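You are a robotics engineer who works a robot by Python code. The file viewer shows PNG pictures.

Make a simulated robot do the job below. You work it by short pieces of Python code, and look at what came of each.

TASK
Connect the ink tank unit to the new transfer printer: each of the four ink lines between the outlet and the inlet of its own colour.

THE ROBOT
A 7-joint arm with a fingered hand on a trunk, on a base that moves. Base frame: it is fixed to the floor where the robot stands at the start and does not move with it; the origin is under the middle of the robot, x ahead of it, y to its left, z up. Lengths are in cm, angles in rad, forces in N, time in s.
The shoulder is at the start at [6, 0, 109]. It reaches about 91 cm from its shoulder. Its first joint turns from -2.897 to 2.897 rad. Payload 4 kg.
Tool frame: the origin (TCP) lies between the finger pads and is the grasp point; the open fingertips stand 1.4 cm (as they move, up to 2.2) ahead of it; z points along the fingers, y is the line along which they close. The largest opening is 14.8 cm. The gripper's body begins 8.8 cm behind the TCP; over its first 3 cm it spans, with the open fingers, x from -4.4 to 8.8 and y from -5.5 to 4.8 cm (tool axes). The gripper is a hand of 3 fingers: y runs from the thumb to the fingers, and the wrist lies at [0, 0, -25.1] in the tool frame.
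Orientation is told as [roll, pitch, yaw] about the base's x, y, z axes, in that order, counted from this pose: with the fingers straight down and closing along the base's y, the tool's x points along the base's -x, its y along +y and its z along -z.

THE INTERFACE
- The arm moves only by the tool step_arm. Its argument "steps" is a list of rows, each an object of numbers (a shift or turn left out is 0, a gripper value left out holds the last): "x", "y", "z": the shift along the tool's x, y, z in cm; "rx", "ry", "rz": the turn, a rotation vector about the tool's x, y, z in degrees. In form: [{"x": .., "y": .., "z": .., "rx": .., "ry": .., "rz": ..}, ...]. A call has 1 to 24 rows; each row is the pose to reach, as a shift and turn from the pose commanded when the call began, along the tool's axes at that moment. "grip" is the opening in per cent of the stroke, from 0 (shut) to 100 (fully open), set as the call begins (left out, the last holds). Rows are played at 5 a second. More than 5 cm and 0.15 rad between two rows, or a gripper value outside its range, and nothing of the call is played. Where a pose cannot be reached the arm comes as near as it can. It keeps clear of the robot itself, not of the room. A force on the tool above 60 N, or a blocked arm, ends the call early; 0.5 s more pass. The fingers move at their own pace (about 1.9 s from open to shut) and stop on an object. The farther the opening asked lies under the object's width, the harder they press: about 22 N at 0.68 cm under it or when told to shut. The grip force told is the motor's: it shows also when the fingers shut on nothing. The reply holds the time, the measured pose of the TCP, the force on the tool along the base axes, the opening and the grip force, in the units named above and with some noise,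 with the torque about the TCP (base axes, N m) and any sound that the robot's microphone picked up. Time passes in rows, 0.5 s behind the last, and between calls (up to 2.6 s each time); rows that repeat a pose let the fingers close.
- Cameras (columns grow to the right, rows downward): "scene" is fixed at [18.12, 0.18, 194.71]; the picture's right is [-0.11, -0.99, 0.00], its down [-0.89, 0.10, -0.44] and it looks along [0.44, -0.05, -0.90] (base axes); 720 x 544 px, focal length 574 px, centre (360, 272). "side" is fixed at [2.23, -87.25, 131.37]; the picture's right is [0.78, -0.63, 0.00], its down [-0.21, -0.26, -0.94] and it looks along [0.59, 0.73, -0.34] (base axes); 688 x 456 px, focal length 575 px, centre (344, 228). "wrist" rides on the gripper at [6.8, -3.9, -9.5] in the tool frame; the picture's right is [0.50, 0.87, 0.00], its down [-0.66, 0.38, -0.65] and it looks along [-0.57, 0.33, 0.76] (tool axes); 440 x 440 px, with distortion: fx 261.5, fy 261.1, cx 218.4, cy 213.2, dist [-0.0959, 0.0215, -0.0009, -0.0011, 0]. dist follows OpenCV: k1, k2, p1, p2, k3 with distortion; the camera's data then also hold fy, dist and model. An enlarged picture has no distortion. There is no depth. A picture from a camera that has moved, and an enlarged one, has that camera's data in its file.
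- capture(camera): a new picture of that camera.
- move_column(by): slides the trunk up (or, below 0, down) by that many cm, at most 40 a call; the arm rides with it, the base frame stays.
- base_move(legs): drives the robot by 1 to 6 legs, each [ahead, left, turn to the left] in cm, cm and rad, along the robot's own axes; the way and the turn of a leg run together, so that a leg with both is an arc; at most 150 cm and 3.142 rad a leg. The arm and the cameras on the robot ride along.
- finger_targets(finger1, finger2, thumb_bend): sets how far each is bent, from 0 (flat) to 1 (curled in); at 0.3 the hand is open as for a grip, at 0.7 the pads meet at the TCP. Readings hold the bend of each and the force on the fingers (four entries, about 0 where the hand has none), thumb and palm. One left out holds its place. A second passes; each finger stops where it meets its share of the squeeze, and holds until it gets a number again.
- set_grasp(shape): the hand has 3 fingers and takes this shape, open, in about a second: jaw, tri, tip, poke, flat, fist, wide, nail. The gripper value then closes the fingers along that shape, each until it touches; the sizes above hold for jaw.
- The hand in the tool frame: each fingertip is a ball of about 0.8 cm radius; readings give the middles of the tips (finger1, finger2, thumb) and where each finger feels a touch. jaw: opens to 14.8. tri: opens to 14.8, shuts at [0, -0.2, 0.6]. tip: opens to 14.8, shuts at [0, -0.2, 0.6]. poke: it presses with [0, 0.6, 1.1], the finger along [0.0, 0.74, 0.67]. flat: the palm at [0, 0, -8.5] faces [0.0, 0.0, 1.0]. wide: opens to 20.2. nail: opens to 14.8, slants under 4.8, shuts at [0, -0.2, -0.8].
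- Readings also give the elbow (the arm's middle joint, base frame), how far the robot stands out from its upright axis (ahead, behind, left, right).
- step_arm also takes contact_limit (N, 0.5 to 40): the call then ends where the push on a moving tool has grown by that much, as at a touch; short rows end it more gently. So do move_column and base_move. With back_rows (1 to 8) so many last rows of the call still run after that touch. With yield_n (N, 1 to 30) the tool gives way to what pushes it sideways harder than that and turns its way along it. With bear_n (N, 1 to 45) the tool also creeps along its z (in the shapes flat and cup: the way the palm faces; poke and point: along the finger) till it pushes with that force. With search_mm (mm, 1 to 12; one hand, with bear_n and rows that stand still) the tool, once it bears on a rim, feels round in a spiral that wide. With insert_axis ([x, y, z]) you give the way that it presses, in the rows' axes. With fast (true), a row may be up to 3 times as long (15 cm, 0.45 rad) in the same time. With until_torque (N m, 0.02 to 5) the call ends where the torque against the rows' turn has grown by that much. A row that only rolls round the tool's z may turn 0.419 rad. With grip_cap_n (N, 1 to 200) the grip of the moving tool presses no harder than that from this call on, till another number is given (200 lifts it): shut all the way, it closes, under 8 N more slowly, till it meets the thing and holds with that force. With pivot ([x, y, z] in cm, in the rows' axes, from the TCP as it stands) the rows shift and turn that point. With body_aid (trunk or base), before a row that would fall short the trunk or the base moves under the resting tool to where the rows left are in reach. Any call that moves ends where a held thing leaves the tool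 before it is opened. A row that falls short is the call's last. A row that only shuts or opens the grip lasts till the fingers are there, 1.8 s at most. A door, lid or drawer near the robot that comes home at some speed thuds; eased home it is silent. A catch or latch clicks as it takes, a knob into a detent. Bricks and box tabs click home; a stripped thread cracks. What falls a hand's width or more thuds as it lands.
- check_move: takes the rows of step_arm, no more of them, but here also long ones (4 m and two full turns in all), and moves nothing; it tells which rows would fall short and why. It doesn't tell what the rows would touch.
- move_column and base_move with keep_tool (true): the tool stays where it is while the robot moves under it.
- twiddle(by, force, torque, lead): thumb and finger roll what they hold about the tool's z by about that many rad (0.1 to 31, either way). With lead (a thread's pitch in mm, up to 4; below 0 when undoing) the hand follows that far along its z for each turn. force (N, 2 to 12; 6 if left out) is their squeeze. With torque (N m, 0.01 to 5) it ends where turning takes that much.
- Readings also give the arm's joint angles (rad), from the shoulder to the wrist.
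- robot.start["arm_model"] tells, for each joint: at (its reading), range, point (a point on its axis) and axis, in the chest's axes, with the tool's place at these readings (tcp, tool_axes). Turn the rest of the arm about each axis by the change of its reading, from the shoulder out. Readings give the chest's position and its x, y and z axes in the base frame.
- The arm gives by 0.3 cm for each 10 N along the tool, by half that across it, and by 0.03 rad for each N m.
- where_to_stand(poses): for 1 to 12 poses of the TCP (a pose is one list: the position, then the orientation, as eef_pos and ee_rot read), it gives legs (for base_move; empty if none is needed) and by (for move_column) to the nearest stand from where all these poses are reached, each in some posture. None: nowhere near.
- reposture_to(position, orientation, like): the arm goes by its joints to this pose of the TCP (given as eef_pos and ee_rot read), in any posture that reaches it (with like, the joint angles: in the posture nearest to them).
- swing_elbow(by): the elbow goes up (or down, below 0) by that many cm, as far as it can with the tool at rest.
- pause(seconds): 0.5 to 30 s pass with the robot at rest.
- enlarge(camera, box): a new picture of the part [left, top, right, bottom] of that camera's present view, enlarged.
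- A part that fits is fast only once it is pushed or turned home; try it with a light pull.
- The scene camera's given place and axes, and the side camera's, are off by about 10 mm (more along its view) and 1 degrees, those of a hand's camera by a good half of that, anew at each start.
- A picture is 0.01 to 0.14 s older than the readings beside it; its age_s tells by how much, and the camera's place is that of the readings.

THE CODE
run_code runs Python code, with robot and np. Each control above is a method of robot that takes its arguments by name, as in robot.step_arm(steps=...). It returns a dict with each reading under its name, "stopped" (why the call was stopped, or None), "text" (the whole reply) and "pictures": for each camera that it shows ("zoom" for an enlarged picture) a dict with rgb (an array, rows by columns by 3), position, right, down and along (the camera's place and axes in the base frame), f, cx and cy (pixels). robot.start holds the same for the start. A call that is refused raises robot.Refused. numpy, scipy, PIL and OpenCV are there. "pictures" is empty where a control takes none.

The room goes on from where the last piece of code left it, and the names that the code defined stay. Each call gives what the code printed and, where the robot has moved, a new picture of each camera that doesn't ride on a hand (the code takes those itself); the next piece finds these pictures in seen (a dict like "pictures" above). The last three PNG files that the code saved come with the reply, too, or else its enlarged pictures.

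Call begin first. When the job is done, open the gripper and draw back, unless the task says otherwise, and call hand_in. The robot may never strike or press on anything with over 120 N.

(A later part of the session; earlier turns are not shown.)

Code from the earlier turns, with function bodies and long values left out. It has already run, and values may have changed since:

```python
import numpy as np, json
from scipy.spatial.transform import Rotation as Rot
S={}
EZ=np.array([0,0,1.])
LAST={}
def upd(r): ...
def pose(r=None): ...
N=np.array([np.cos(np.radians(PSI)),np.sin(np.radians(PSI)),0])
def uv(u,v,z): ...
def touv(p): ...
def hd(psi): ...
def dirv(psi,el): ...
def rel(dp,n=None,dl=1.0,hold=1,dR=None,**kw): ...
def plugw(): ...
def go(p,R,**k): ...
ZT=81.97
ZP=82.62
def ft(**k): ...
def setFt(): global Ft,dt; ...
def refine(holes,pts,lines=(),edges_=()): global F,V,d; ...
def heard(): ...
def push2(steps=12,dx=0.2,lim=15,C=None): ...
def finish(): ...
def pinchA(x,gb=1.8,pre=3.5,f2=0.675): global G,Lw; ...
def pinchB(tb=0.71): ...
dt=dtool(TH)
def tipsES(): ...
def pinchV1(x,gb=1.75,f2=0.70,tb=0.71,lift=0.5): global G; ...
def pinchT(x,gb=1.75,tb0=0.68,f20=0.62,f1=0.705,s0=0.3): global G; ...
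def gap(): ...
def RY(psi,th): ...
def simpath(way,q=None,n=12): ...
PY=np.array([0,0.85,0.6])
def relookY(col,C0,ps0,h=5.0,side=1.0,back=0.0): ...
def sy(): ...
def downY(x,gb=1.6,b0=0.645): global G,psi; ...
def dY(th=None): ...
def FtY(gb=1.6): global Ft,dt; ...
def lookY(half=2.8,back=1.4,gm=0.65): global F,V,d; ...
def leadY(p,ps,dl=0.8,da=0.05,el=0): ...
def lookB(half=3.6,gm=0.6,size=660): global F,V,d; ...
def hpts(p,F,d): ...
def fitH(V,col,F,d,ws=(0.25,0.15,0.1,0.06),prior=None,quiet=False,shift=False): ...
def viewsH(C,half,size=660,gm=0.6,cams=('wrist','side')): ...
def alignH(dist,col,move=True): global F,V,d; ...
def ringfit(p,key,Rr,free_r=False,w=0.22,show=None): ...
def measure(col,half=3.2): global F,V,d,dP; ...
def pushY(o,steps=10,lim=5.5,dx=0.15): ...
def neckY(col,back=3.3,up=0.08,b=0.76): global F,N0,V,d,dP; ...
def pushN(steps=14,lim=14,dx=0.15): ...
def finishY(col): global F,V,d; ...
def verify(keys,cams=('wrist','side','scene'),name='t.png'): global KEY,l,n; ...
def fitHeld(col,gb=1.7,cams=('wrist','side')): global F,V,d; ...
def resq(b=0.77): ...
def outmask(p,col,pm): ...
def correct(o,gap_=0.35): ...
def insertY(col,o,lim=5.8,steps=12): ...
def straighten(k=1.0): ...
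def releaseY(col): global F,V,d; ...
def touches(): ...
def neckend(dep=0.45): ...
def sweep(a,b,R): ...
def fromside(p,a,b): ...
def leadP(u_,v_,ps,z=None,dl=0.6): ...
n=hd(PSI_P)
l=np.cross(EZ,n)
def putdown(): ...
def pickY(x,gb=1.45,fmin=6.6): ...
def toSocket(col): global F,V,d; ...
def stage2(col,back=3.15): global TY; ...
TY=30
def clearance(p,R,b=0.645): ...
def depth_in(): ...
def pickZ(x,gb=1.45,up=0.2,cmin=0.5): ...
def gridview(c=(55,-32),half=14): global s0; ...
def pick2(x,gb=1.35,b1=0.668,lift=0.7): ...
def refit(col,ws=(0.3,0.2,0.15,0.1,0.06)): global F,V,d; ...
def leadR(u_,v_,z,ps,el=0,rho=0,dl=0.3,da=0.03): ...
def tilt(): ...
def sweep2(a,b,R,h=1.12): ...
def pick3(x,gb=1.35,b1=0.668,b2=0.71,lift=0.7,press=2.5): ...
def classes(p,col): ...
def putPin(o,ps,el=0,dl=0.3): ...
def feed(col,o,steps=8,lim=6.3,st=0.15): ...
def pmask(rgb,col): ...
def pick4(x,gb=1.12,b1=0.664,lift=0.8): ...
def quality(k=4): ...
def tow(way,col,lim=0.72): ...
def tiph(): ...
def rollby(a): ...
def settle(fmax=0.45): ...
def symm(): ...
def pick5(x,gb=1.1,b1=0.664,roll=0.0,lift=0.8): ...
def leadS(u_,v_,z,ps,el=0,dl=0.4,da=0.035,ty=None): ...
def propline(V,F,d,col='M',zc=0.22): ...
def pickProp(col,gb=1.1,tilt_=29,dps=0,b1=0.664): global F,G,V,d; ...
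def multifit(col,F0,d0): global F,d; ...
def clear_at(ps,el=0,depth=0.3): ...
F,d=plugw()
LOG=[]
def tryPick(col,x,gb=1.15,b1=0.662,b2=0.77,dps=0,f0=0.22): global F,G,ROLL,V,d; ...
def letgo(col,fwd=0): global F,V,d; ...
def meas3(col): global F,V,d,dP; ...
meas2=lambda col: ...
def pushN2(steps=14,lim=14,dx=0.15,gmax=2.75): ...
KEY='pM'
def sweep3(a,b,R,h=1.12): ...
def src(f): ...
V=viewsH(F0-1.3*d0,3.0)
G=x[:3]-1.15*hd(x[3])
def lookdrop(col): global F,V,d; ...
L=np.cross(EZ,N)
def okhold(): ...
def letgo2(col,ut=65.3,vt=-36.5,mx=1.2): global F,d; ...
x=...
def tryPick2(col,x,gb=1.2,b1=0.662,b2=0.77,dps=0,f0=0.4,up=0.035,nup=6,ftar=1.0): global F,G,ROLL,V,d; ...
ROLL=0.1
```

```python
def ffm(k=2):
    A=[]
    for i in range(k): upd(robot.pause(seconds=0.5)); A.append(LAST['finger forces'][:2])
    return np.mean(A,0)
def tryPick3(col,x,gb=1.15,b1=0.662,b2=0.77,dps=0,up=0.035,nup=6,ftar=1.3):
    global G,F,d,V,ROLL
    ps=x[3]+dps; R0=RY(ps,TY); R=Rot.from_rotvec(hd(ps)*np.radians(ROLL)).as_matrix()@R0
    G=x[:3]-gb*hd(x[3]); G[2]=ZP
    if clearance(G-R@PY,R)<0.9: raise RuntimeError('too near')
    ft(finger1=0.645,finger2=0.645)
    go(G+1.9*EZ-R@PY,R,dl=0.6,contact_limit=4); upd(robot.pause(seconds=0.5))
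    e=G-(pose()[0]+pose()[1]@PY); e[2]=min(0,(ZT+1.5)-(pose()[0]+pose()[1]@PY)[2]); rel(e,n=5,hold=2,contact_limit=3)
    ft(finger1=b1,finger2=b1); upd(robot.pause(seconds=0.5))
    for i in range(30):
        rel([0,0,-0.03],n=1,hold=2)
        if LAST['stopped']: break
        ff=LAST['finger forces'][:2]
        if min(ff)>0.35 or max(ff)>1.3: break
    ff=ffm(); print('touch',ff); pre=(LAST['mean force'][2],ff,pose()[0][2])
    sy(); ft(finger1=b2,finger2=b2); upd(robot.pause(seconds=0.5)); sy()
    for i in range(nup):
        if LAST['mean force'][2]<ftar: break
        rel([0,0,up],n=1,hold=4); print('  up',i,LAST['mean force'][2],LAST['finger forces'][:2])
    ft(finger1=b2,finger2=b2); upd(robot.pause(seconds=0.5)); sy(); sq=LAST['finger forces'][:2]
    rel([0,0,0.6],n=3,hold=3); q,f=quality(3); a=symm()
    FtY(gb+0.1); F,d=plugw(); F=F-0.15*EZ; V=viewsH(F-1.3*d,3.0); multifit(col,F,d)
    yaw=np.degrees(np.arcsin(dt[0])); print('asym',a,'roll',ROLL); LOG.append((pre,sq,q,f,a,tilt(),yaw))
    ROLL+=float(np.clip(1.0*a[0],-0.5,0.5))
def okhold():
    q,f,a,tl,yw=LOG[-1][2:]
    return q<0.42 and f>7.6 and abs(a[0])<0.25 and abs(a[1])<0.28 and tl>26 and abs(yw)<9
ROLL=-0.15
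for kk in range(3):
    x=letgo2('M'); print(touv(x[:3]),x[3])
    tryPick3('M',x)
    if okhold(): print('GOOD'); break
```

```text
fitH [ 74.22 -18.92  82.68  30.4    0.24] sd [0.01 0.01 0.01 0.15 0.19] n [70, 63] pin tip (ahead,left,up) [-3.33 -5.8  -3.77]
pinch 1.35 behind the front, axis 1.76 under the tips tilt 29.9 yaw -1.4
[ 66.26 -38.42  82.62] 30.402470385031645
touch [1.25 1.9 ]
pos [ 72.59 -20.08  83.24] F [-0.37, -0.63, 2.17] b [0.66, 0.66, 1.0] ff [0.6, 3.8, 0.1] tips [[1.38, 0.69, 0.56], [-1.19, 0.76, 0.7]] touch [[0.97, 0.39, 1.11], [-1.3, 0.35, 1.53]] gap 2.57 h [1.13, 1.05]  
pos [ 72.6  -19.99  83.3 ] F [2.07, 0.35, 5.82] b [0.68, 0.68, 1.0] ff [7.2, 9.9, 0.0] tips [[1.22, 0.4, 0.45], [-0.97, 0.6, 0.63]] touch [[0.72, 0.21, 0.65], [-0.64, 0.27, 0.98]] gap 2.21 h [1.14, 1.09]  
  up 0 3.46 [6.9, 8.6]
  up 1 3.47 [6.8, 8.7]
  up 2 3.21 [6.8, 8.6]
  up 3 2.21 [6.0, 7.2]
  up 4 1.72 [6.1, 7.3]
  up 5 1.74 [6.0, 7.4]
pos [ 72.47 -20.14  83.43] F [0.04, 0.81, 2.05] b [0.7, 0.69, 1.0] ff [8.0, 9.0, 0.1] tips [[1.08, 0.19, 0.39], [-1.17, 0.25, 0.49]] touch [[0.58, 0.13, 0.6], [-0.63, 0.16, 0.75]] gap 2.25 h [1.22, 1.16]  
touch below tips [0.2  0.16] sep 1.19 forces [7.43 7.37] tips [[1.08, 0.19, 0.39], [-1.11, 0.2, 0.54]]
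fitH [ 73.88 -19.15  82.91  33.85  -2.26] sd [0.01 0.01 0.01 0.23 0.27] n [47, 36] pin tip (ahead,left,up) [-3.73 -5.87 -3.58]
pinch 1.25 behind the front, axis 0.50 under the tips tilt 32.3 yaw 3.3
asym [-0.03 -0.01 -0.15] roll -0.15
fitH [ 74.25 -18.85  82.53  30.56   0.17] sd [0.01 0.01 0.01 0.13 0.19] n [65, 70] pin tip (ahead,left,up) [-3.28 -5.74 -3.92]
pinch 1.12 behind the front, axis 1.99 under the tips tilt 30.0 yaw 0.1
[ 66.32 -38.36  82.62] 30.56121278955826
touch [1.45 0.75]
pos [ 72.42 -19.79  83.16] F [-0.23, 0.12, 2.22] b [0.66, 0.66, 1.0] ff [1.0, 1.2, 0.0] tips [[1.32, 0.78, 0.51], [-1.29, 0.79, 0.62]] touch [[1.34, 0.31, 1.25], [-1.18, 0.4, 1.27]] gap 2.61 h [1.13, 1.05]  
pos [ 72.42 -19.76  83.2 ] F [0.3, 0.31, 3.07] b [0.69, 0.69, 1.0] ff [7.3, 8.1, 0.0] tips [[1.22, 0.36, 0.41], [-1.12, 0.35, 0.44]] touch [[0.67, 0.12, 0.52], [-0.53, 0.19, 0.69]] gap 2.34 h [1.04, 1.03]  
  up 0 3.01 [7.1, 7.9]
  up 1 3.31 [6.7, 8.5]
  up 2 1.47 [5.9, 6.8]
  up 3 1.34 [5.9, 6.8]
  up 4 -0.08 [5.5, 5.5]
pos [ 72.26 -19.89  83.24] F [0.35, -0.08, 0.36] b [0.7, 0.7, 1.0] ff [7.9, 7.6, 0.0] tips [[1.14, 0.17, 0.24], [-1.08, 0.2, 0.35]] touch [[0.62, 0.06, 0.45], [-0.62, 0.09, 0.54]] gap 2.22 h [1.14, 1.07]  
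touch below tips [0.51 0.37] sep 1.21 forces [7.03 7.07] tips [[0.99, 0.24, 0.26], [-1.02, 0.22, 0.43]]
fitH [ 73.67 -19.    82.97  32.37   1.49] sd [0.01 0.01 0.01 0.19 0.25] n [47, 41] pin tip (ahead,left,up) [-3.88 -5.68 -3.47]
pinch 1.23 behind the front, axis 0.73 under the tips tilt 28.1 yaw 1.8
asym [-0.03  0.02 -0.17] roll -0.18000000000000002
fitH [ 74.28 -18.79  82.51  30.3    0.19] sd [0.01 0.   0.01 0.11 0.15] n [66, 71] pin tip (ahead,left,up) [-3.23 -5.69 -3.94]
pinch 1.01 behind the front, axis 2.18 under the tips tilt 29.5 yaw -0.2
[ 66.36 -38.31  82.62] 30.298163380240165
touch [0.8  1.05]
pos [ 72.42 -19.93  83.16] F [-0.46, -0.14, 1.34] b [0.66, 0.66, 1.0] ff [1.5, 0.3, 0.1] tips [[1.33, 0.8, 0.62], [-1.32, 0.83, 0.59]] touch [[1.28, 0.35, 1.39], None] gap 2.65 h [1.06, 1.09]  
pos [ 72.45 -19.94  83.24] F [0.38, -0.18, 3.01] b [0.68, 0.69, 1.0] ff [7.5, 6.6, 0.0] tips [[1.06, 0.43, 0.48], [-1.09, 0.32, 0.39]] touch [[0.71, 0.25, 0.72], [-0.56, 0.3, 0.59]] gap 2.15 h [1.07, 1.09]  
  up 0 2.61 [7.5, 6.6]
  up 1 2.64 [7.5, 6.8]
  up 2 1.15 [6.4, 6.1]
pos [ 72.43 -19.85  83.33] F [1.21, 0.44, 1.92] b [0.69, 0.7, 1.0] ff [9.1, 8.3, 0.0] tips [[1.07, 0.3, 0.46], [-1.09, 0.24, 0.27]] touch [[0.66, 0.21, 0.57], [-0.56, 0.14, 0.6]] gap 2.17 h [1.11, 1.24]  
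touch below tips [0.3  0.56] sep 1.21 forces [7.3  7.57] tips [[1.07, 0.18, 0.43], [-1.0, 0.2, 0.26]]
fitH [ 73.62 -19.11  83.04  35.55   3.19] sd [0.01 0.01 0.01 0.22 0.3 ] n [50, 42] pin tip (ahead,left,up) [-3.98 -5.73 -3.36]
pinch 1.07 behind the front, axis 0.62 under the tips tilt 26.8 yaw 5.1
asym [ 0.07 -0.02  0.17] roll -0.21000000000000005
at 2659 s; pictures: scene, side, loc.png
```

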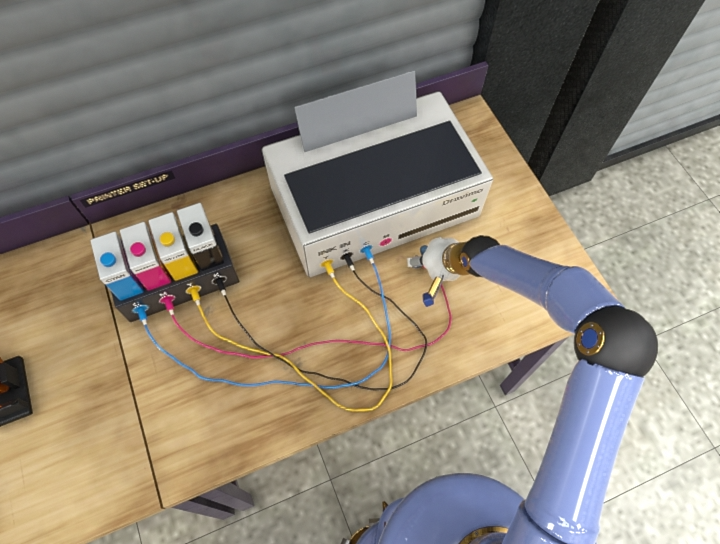

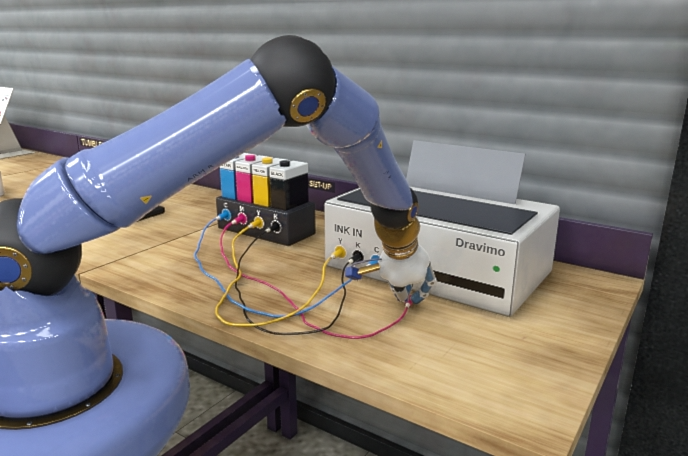

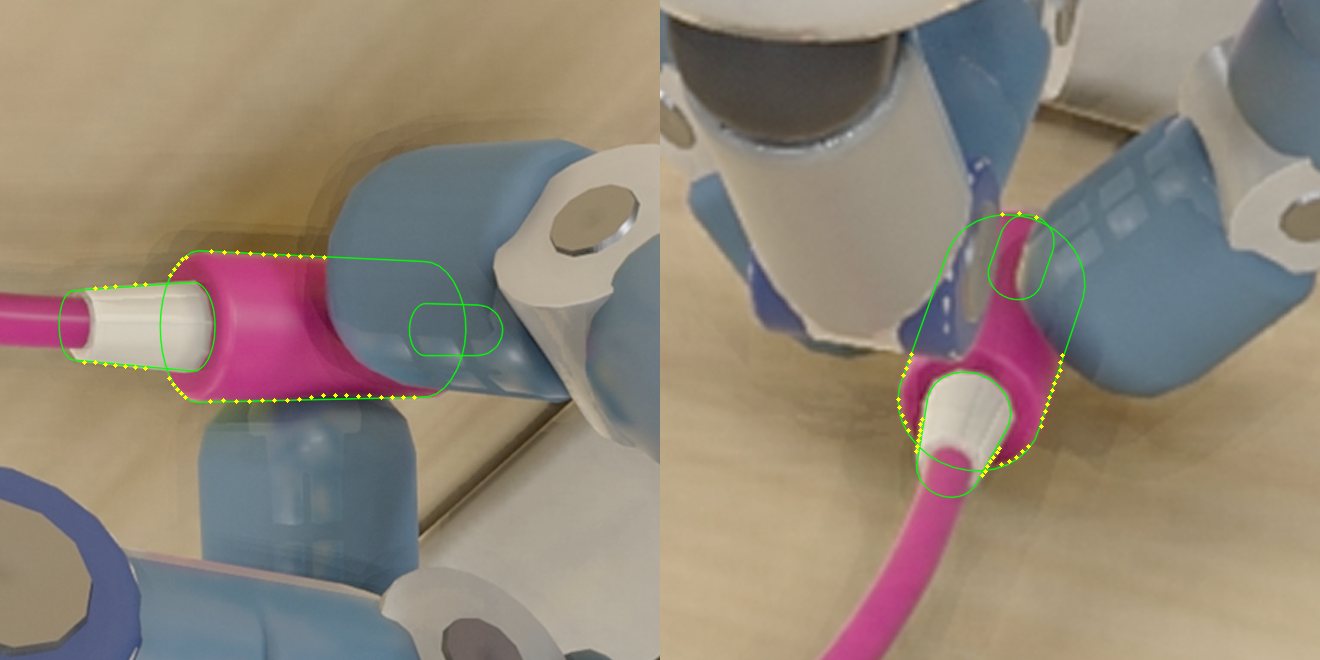

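```python
def okhold():
    q,f,a,tl,yw=LOG[-1][2:]
    return q<0.36 and f>7.15 and abs(a[0])<0.25 and abs(a[1])<0.28 and tl>27 and abs(yw)<9
ROLL=-0.15
for kk in range(3):
    x=letgo2('M'); print(touv(x[:3]),x[3])
    tryPick3('M',x,gb=1.2,ftar=2.0)
    if okhold(): print('GOOD'); break
```

```text
fitH [ 74.34 -18.97  82.59  28.51   0.21] sd [0.01 0.01 0.01 0.12 0.15] n [70, 72] pin tip (ahead,left,up) [-3.22 -5.91 -3.87]
pinch 1.00 behind the front, axis 2.18 under the tips tilt 29.8 yaw -2.0
[ 66.36 -38.5   82.62] 28.508195279660494
touch [1.9  0.75]
pos [ 72.35 -19.97  83.2 ] F [0.52, 0.28, 2.56] b [0.66, 0.66, 1.0] ff [1.6, 0.2, 0.1] tips [[1.35, 0.8, 0.62], [-1.31, 0.66, 0.49]] touch [[1.45, 0.3, 1.51], None] gap 2.67 h [1.09, 1.14]  
pos [ 72.35 -19.95  83.23] F [0.44, 0.91, 2.73] b [0.71, 0.68, 1.0] ff [8.9, 9.4, 0.0] tips [[0.92, 0.23, 0.19], [-1.32, 0.45, 0.45]] touch [[0.38, 0.14, 0.76], [-0.81, 0.3, 0.67]] gap 2.27 h [1.21, 1.1]  
  up 0 1.55 [8.7, 8.9]
pos [ 72.36 -19.94  83.24] F [0.66, 0.34, 1.68] b [0.71, 0.68, 1.0] ff [8.5, 8.8, 0.0] tips [[0.92, 0.23, 0.19], [-1.32, 0.45, 0.45]] touch [[0.35, 0.22, 0.56], [-0.82, 0.35, 0.55]] gap 2.27 h [1.22, 1.11]  
touch below tips [0.37 0.14] sep 1.19 forces [7.6  7.77] tips [[0.95, 0.07, 0.18], [-1.15, 0.22, 0.39]]
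fitH [ 73.8  -19.32  83.26  34.26  -0.12] sd [0.01 0.01 0.01 0.23 0.2 ] n [43, 40] pin tip (ahead,left,up) [-3.86 -6.   -3.2 ]
pinch 1.34 behind the front, axis 0.45 under the tips tilt 30.2 yaw 6.0
asym [-0.2  -0.15 -0.21] roll -0.15
fitH [ 74.25 -18.72  82.53  30.69   0.05] sd [0.01 0.   0.01 0.12 0.14] n [67, 68] pin tip (ahead,left,up) [-3.24 -5.61 -3.93]
pinch 1.08 behind the front, axis 1.92 under the tips tilt 30.1 yaw 2.4
[ 66.35 -38.23  82.62] 30.689064213428725
touch [2.55 0.55]
pos [ 72.13 -19.97  83.08] F [0.64, 0.15, 2.22] b [0.67, 0.66, 1.0] ff [1.1, 1.0, 0.0] tips [[1.37, 0.61, 0.45], [-1.29, 0.82, 0.63]] touch [[1.45, 0.09, 1.42], [-1.22, 0.36, 1.37]] gap 2.67 h [1.02, 0.99]  
pos [ 72.14 -19.95  83.1 ] F [0.72, -0.02, 2.61] b [0.68, 0.7, 1.0] ff [8.9, 8.0, 0.0] tips [[1.28, 0.43, 0.39], [-0.92, 0.18, 0.4]] touch [[0.75, 0.29, 0.57], [-0.5, 0.28, 0.65]] gap 2.21 h [1.0, 0.88]  
  up 0 1.54 [8.5, 8.0]
pos [ 72.18 -20.1   83.2 ] F [1.07, 0.29, 2.57] b [0.68, 0.71, 1.0] ff [8.4, 9.4, 0.0] tips [[1.15, 0.38, 0.44], [-0.92, 0.18, 0.4]] touch [[0.74, 0.33, 0.61], [-0.55, 0.05, 0.61]] gap 2.08 h [1.03, 0.98]  
touch below tips [0.24 0.33] sep 1.21 forces [7.6  7.77] tips [[1.32, 0.22, 0.35], [-0.88, 0.08, 0.23]]
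fitH [ 73.72 -19.05  82.98  25.64   0.05] sd [0.01 0.01 0.01 0.22 0.23] n [50, 34] pin tip (ahead,left,up) [-3.83 -5.85 -3.47]
pinch 1.47 behind the front, axis 0.49 under the tips tilt 30.2 yaw -4.8
asym [0.44 0.14 0.12] roll -0.35
fitH [ 73.72 -18.07  82.5   34.26   0.37] sd [0.01 0.01 0.01 0.12 0.23] n [66, 72] pin tip (ahead,left,up) [-3.59 -4.79 -3.95]
pinch 1.17 behind the front, axis 2.04 under the tips tilt 29.8 yaw 3.8
[ 66.01 -37.46  82.62] 34.25874920002551
touch [0.7 2.8]
pos [ 71.95 -19.33  83.2 ] F [-0.68, 0.39, 2.67] b [0.66, 0.65, 1.0] ff [1.2, 2.3, 0.0] tips [[1.29, 0.79, 0.57], [-1.57, 0.73, 0.65]] touch [[1.37, 0.32, 1.53], [-1.7, 0.27, 1.52]] gap 2.86 h [1.13, 1.02]  
pos [ 72.04 -19.3   83.24] F [0.7, 0.25, 3.63] b [0.69, 0.68, 1.0] ff [7.5, 6.9, 0.0] tips [[0.96, 0.47, 0.48], [-1.21, 0.32, 0.39]] touch [[0.63, 0.31, 0.75], [-0.86, 0.3, 0.67]] gap 2.18 h [1.09, 1.09]  
  up 0 3.12 [7.5, 6.8]
  up 1 1.69 [6.3, 5.6]
pos [ 72.06 -19.29  83.29] F [1.27, 0.87, 2.48] b [0.69, 0.69, 1.0] ff [9.9, 8.3, 0.1] tips [[1.06, 0.24, 0.45], [-1.12, 0.3, 0.36]] touch [[0.72, 0.17, 0.71], [-0.69, 0.25, 0.64]] gap 2.18 h [1.05, 1.15]  
touch below tips [0.25 0.23] sep 1.03 forces [6.8  7.27] tips [[1.07, 0.12, 0.44], [-1.02, 0.24, 0.35]]
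fitH [ 73.04 -18.57  82.99  38.62  -1.23] sd [0.01 0.01 0.01 0.28 0.33] n [46, 39] pin tip (ahead,left,up) [-4.4  -5.   -3.49]
pinch 0.99 behind the front, axis 0.54 under the tips tilt 30.9 yaw 4.1
asym [ 0.05 -0.12  0.09] roll 0.09000000000000008
at 2747 s; pictures: scene, side, loc.png
```

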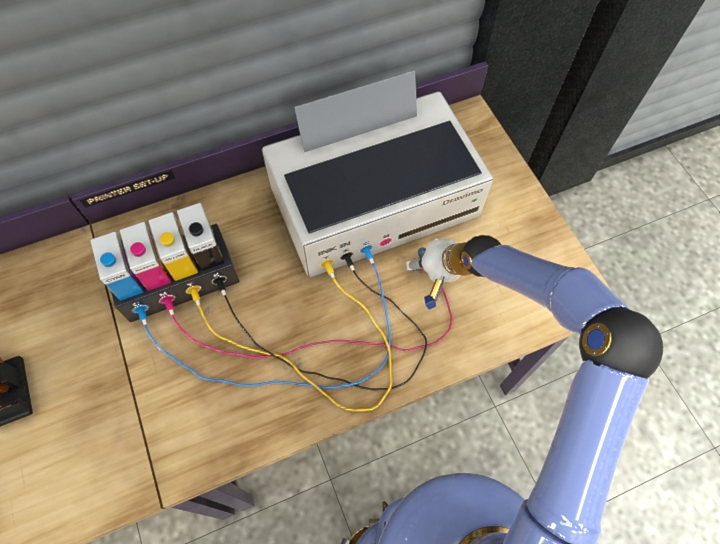

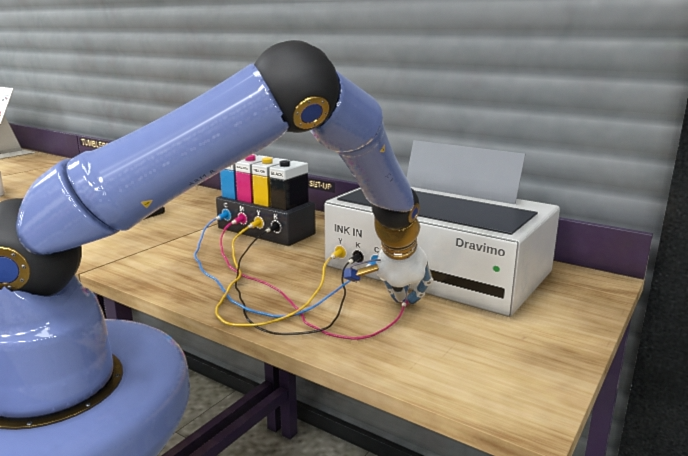

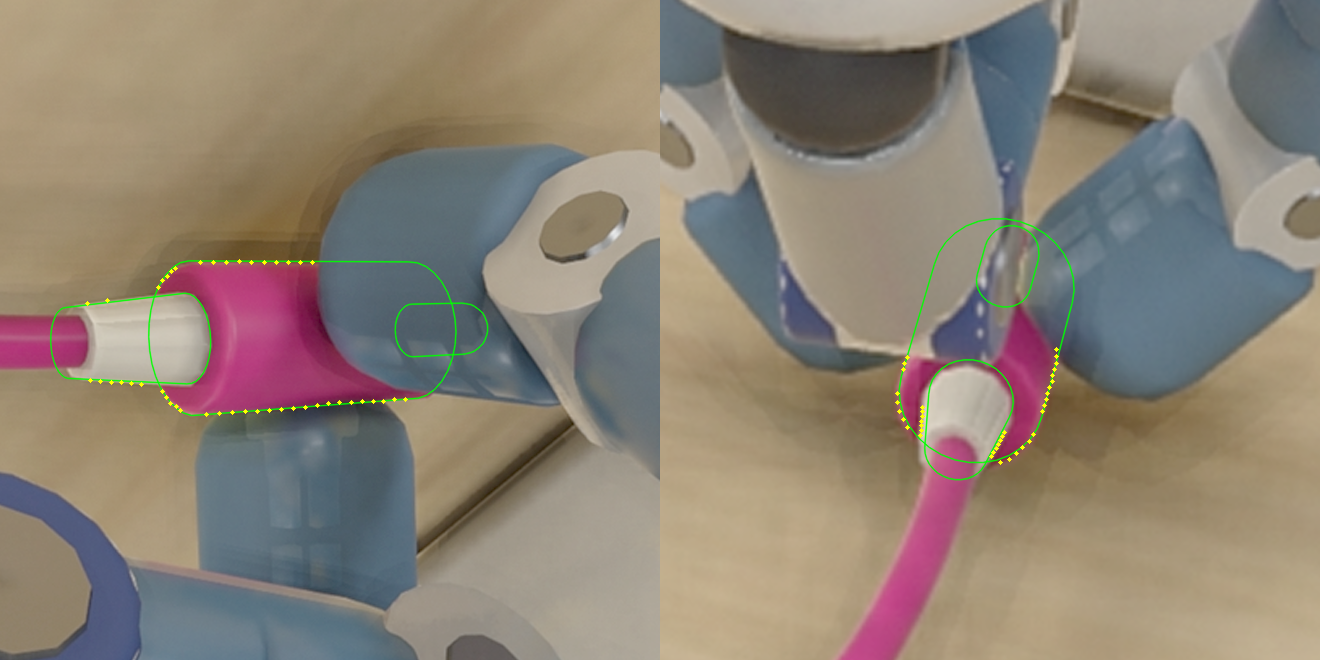

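```python
rel([0,0,-0.42],n=4,hold=3); upd(robot.pause(seconds=0.5)); sy(); print(LAST['mean force'])
ft(finger1=0.77,finger2=0.77); upd(robot.pause(seconds=0.5)); sy()
rel([0,0,0.5],n=3,hold=3); q,f=quality(3); print(symm()); F,d=plugw(); V=viewsH(F-1.3*d,3.0); multifit('M',F,d)
```

```text
pos [ 71.92 -19.34  83.44] F [0.84, -0.66, 2.23] b [0.7, 0.7, 1.0] ff [7.0, 9.3, 0.0] tips [[1.07, 0.12, 0.44], [-1.02, 0.24, 0.35]] touch [[0.52, 0.11, 0.7], [-0.61, 0.19, 0.71]] gap 2.10 h [1.15, 1.28]  
[0.84, -0.66, 2.23]
pos [ 71.92 -19.34  83.44] F [0.09, -0.57, 3.59] b [0.7, 0.7, 1.0] ff [8.6, 10.4, 0.0] tips [[1.07, 0.12, 0.44], [-1.02, 0.24, 0.35]] touch [[0.55, 0.09, 0.79], [-0.52, 0.21, 0.7]] gap 2.10 h [1.15, 1.28]  
touch below tips [0.33 0.33] sep 1.15 forces [8.5 8.8] tips [[1.07, 0.12, 0.44], [-1.02, 0.24, 0.35]]
[ 0.05 -0.12  0.09]
fitH [ 73.02 -18.82  82.88  32.88  -4.5 ] sd [0.03 0.02 0.02 0.41 0.4 ] n [40, 21] pin tip (ahead,left,up) [-4.47 -5.33 -3.65]
pinch 0.89 behind the front, axis 0.71 under the tips tilt 34.2 yaw -1.7
at 2753 s; pictures: scene, side, loc.png
```

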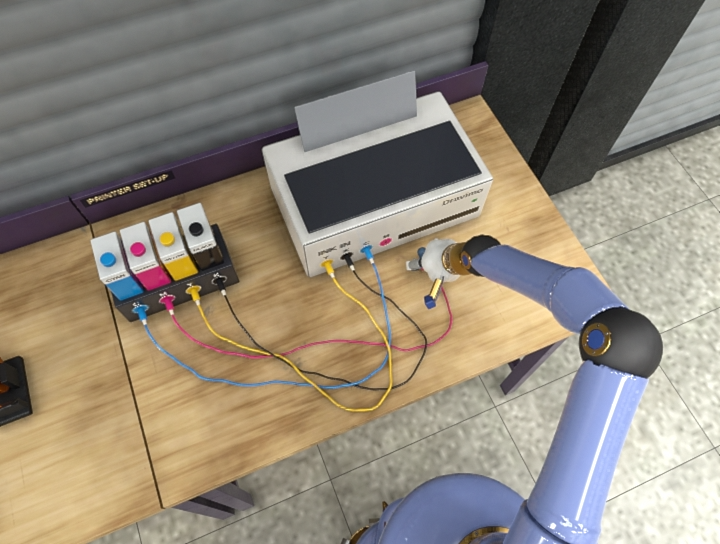

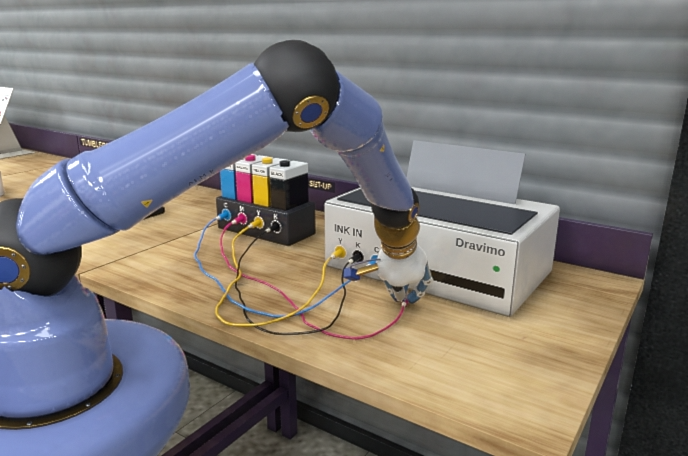

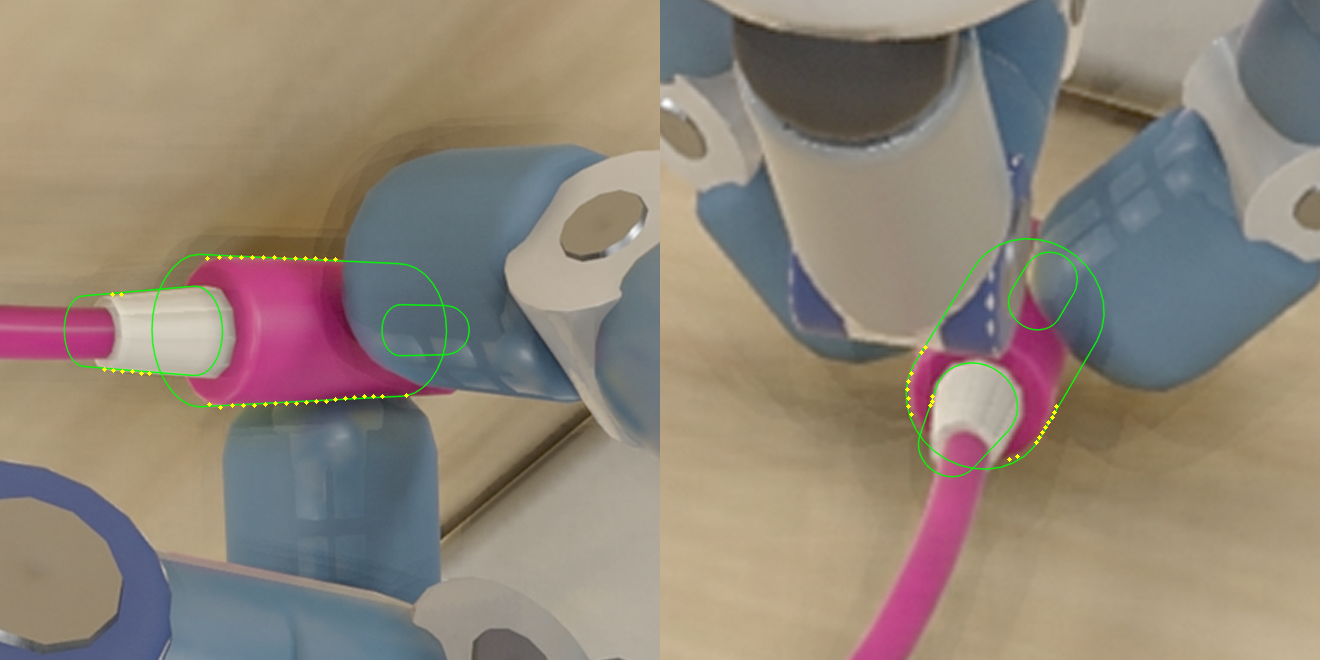

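```python
F=F+0.25*d+0.1*EZ; d=dirv(37,-1); F,d=fitH(V,'M',F,d,ws=(0.2,0.15,0.1,0.06)); setFt(); depth_in()
leadS(65.8,-35.5,ZP+0.9,20,el=1); quality(2); F,d=plugw(); V=viewsH(F-1.3*d,3.0); multifit('M',F,d); print(symm())
```

```text
fitH [ 73.05 -18.53  83.05  38.12  -0.15] sd [0.01 0.01 0.01 0.3  0.34] n [47, 40] pin tip (ahead,left,up) [-4.38 -4.98 -3.4 ]
pinch 1.01 behind the front, axis 0.60 under the tips tilt 29.8 yaw 3.6
pos [ 71.74 -16.76  84.28] F [0.1, -0.7, -0.4] b [0.7, 0.7, 1.0] ff [8.3, 8.6, 0.0] tips [[1.07, 0.12, 0.44], [-1.02, 0.24, 0.35]] touch [[0.56, 0.12, 0.9], [-0.54, 0.2, 0.69]] gap 2.10 h [2.0, 2.13]  
touch below tips [0.42 0.33] sep 1.13 forces [8.3 8.6] tips [[1.07, 0.12, 0.44], [-1.02, 0.24, 0.35]]
fitH [ 73.01 -16.32  83.49  20.29   1.64] sd [0.01 0.01 0.01 0.23 0.23] n [46, 55] pin tip (ahead,left,up) [-3.73 -3.12 -2.94]
pinch 0.98 behind the front, axis 0.56 under the tips tilt 29.2 yaw 4.0
[ 0.05 -0.12  0.09]
at 2756 s; pictures: scene, side, loc.png
```

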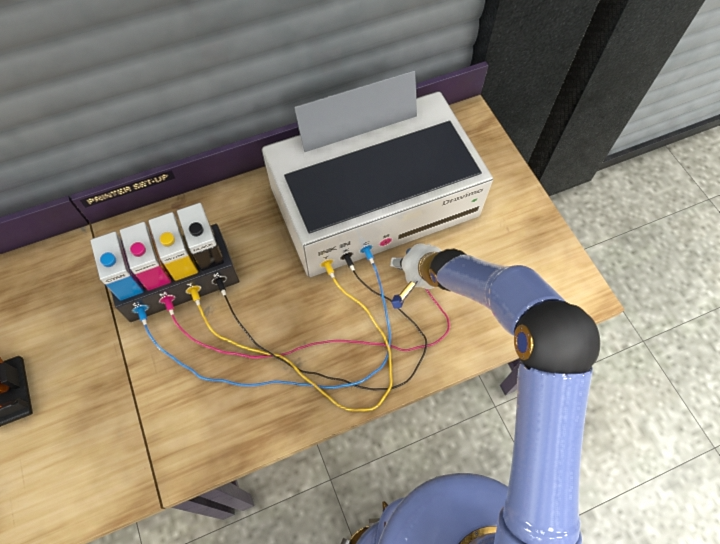

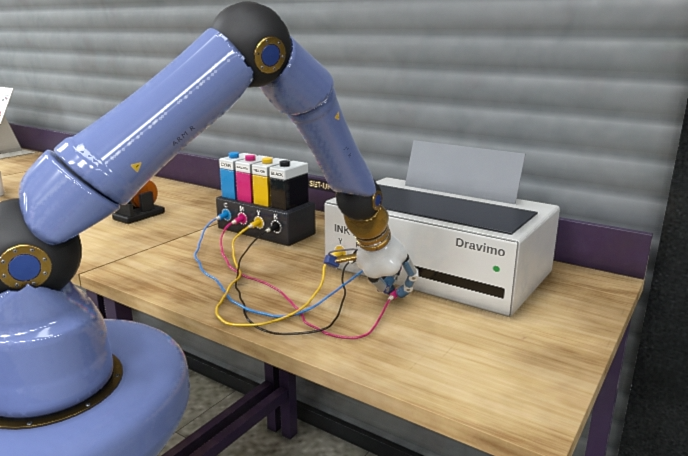

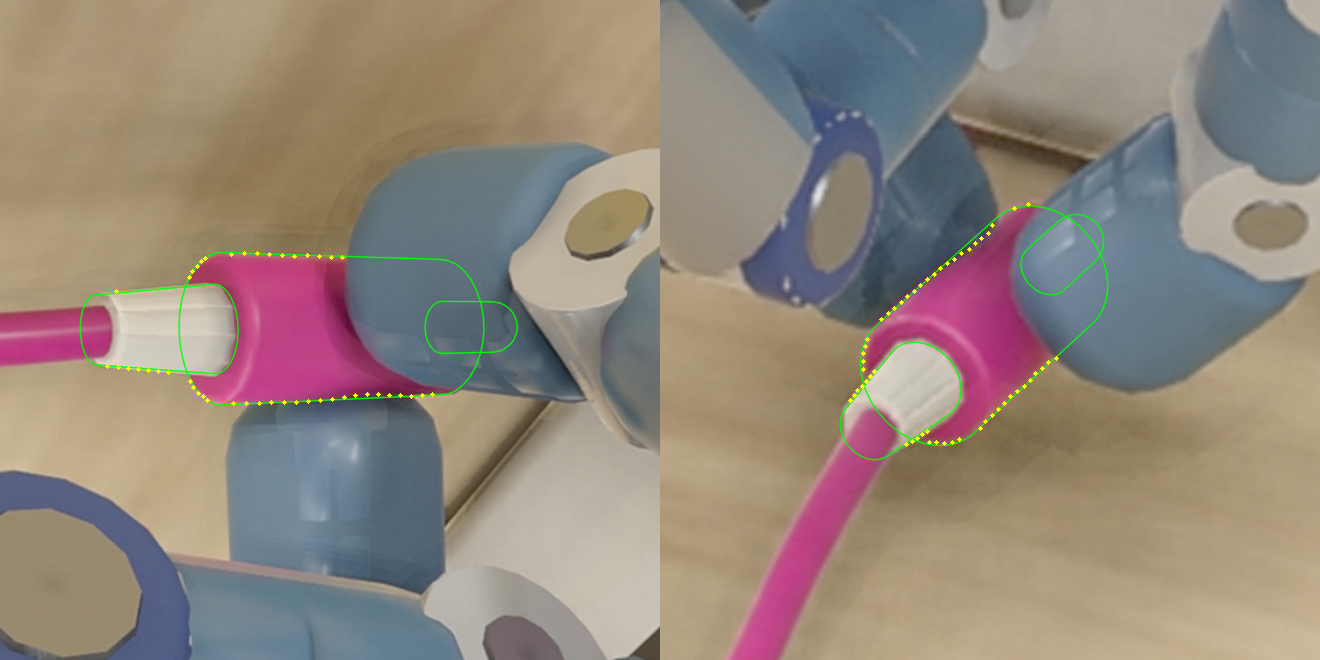

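```python
print(KEY,n,l)
leadS(66.2,-33.8,ZP+2.3,17,el=4); q,f=quality(1); refit('M')
if f>7 and tilt()>22:
    leadS(66.8,-32.4,S[KEY][2],16.4,el=1); quality(2); F,d=plugw(); V=viewsH(F-1.3*d,3.0); multifit('M',F,d); print(symm())
```

```text
pM [0.96 0.28 0.  ] [-0.28  0.96  0.  ]
pos [ 71.52 -14.78  85.66] F [0.6, 0.1, 0.1] b [0.7, 0.7, 1.0] ff [8.3, 8.5, 0.0] tips [[1.07, 0.12, 0.44], [-1.02, 0.24, 0.35]] touch [[0.53, 0.09, 0.96], [-0.65, 0.22, 0.63]] gap 2.10 h [3.38, 3.53]  
touch below tips [0.39 0.34] sep 1.17 forces [8.3 8.5] tips [[1.07, 0.12, 0.44], [-1.02, 0.24, 0.35]]
fitH [ 72.91 -14.45  84.91  17.22   4.43] sd [0.01 0.01 0.01 0.24 0.22] n [45, 51] pin tip (ahead,left,up) [-3.3  -1.34 -1.48]
pinch 1.01 behind the front, axis 0.61 under the tips tilt 28.8 yaw 4.0
pos [ 71.8  -13.19  87.31] F [0.1, -1.1, 0.2] b [0.7, 0.7, 1.0] ff [8.3, 8.5, 0.0] tips [[1.07, 0.12, 0.44], [-1.02, 0.24, 0.35]] touch [[0.48, 0.15, 0.89], [-0.6, 0.22, 0.79]] gap 2.10 h [5.03, 5.15]  
touch below tips [0.37 0.29] sep 1.13 forces [8.3 8.5] tips [[1.07, 0.12, 0.44], [-1.02, 0.24, 0.35]]
fitH [ 73.15 -12.92  86.42  16.33   1.36] sd [0.01 0.01 0.01 0.22 0.2 ] n [46, 54] pin tip (ahead,left,up) [-2.64  0.05 -0.01]
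pinch 1.01 behind the front, axis 0.64 under the tips tilt 28.6 yaw 4.0
[ 0.05 -0.12  0.09]
at 2761 s; pictures: scene, side, loc.png
```

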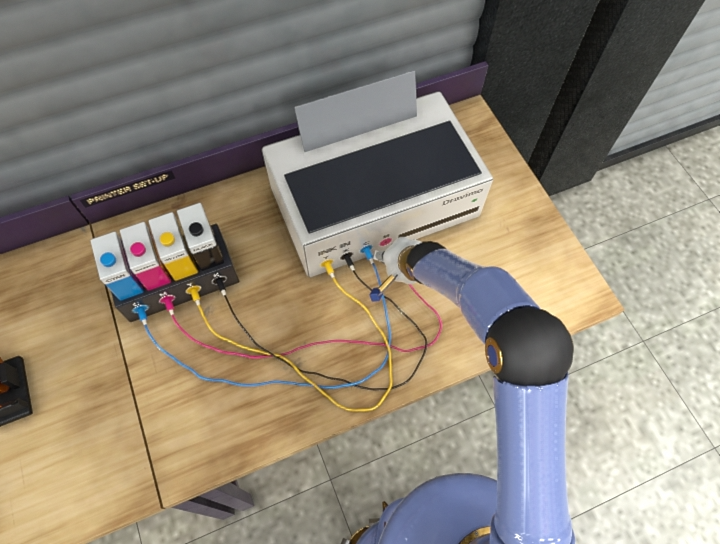

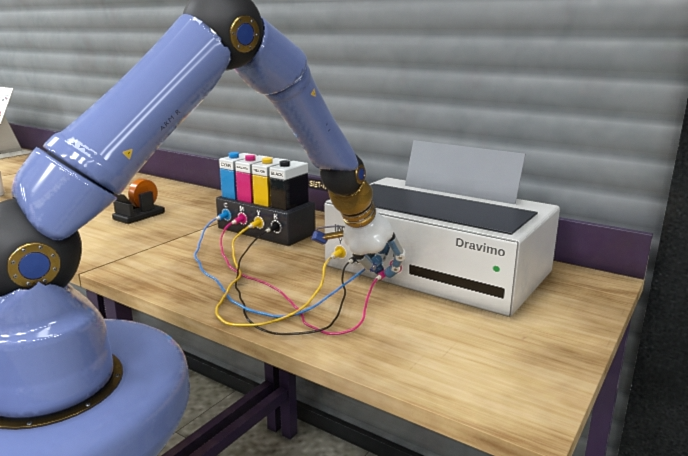

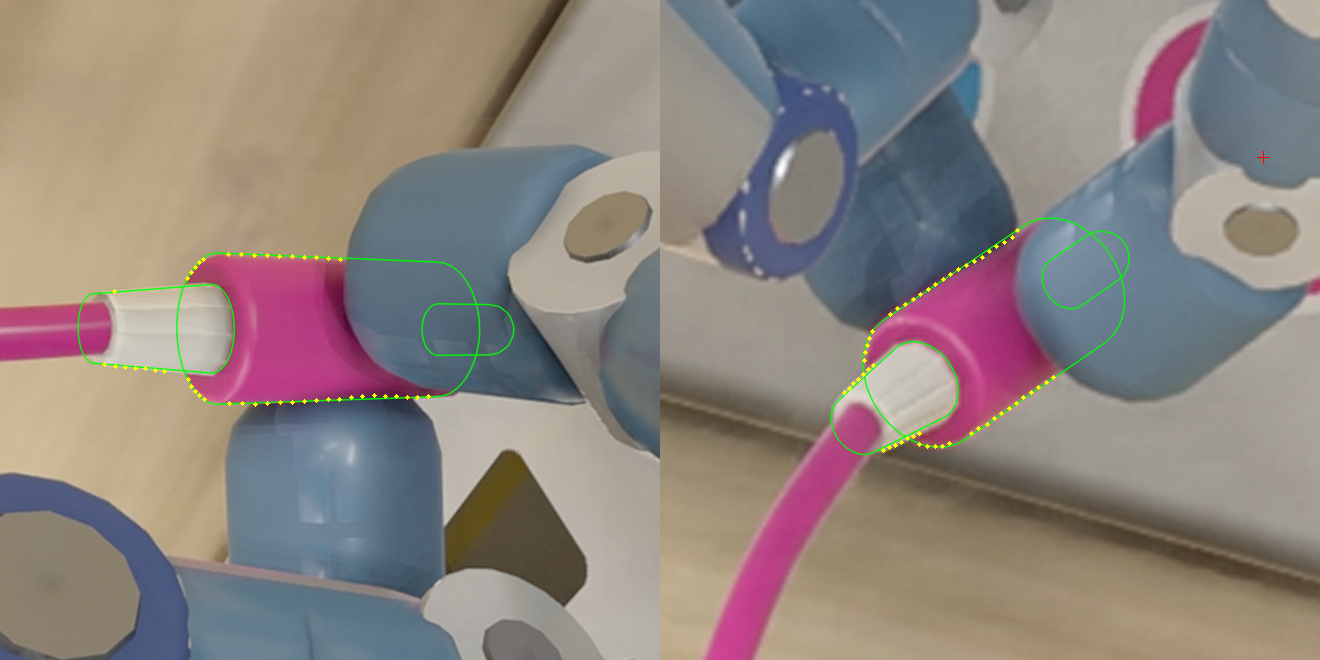

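```python
putPin([-0.7,0,0],16.4,el=0.5); o=meas3('M'); print(o)
```

```text
clear 1.1 at 3 mm 0.1
pos [ 73.65 -12.78  87.38] F [0.26, 0.14, 0.03] b [0.7, 0.7, 1.0] ff [8.4, 8.4, 0.1] tips [[1.07, 0.12, 0.44], [-1.02, 0.24, 0.35]] touch [[0.52, 0.14, 1.0], [-0.58, 0.2, 0.7]] gap 2.10 h [5.08, 5.22]  
ring pM [0.04 0.03 0.  ] 21
ring pM [ 0.   -0.01  0.  ] 29
fitH [ 74.94 -12.48  86.49  16.04   0.87] sd [0.01 0.01 0.01 0.21 0.19] n [47, 53] pin tip (ahead,left,up) [-0.79 -0.04  0.05]
pinch 0.97 behind the front, axis 0.65 under the tips tilt 28.4 yaw 3.8
[-0.79 -0.04  0.05]
at 2764 s; pictures: scene, side, loc.png
```

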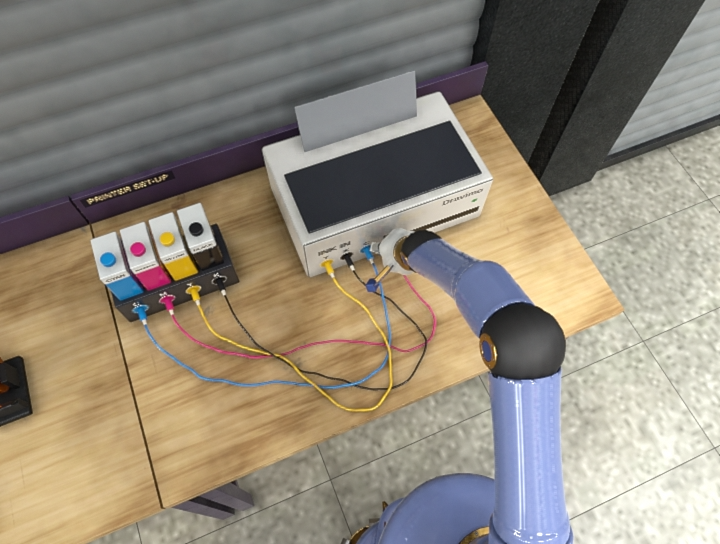

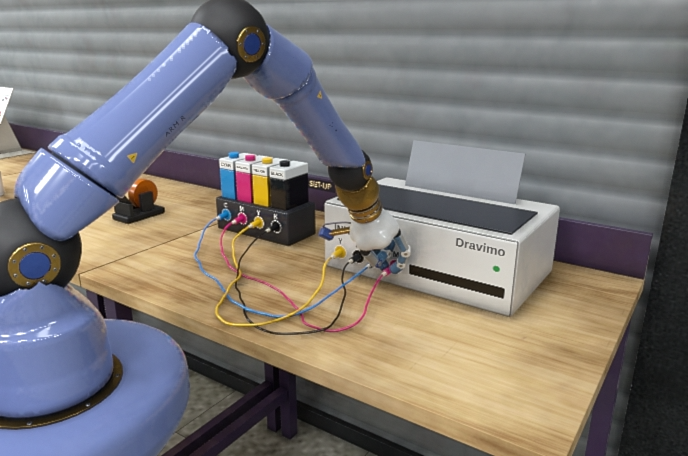

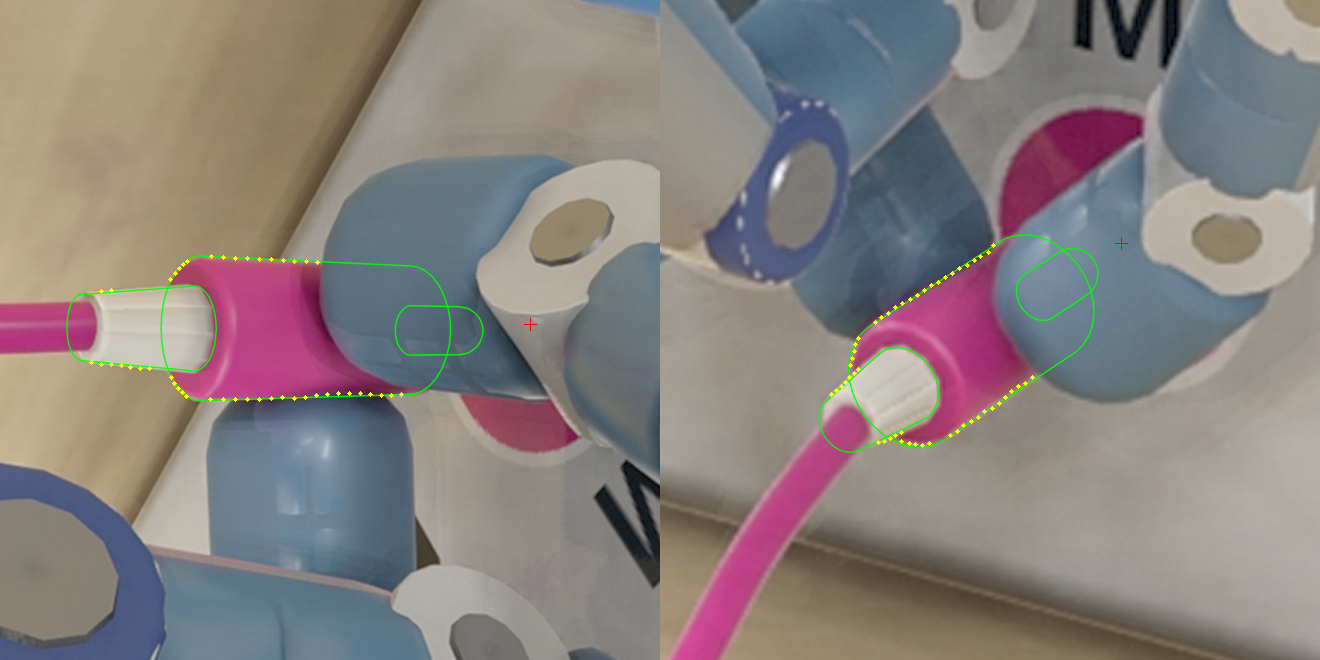

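```python
rel(-o[1]*l-o[2]*EZ+(-o[0]-0.25)*n,n=4,hold=3,contact_limit=3); o=measure('M'); o=feed('M',o,steps=6,lim=4.2); print(o)
```

```text
ring pM [0.04 0.11 0.  ] 23
ring pM [-0.   -0.01  0.  ] 23
fitH [ 75.41 -12.28  86.39  15.97   0.87] sd [0.01 0.01 0.01 0.21 0.18] n [47, 54] pin tip (ahead,left,up) [-0.28  0.01 -0.05]
0 [ 0.31  0.13 -0.22] [8.4, 8.4] tcp [-2.46 -0.01  0.9 ] 
ring pM [-0.06  0.08  0.  ] 22
ring pM [ 0.   -0.01  0.  ] 21
fitH [ 75.58 -12.29  86.45  15.96   0.92] sd [0.01 0.01 0.01 0.19 0.17] n [50, 52] pin tip (ahead,left,up) [-0.13 -0.04  0.01]
1 [-1.04  0.12 -0.32] [8.5, 8.1] tcp [-2.18  0.06  0.81] 
ring pM [0.06 0.   0.  ] 26
ring pM [-0.   -0.01 -0.  ] 21
fitH [ 75.66 -12.23  86.32  17.07   7.42] sd [0.01 0.01 0.01 0.22 0.24] n [47, 55] pin tip (ahead,left,up) [-0.04  0.01 -0.02]
touch [-1.33  0.54 -0.12]
touch [-1.45 -0.63 -0.02]
[-0.04  0.01 -0.02]
at 2768 s; pictures: scene, side, loc.png
```

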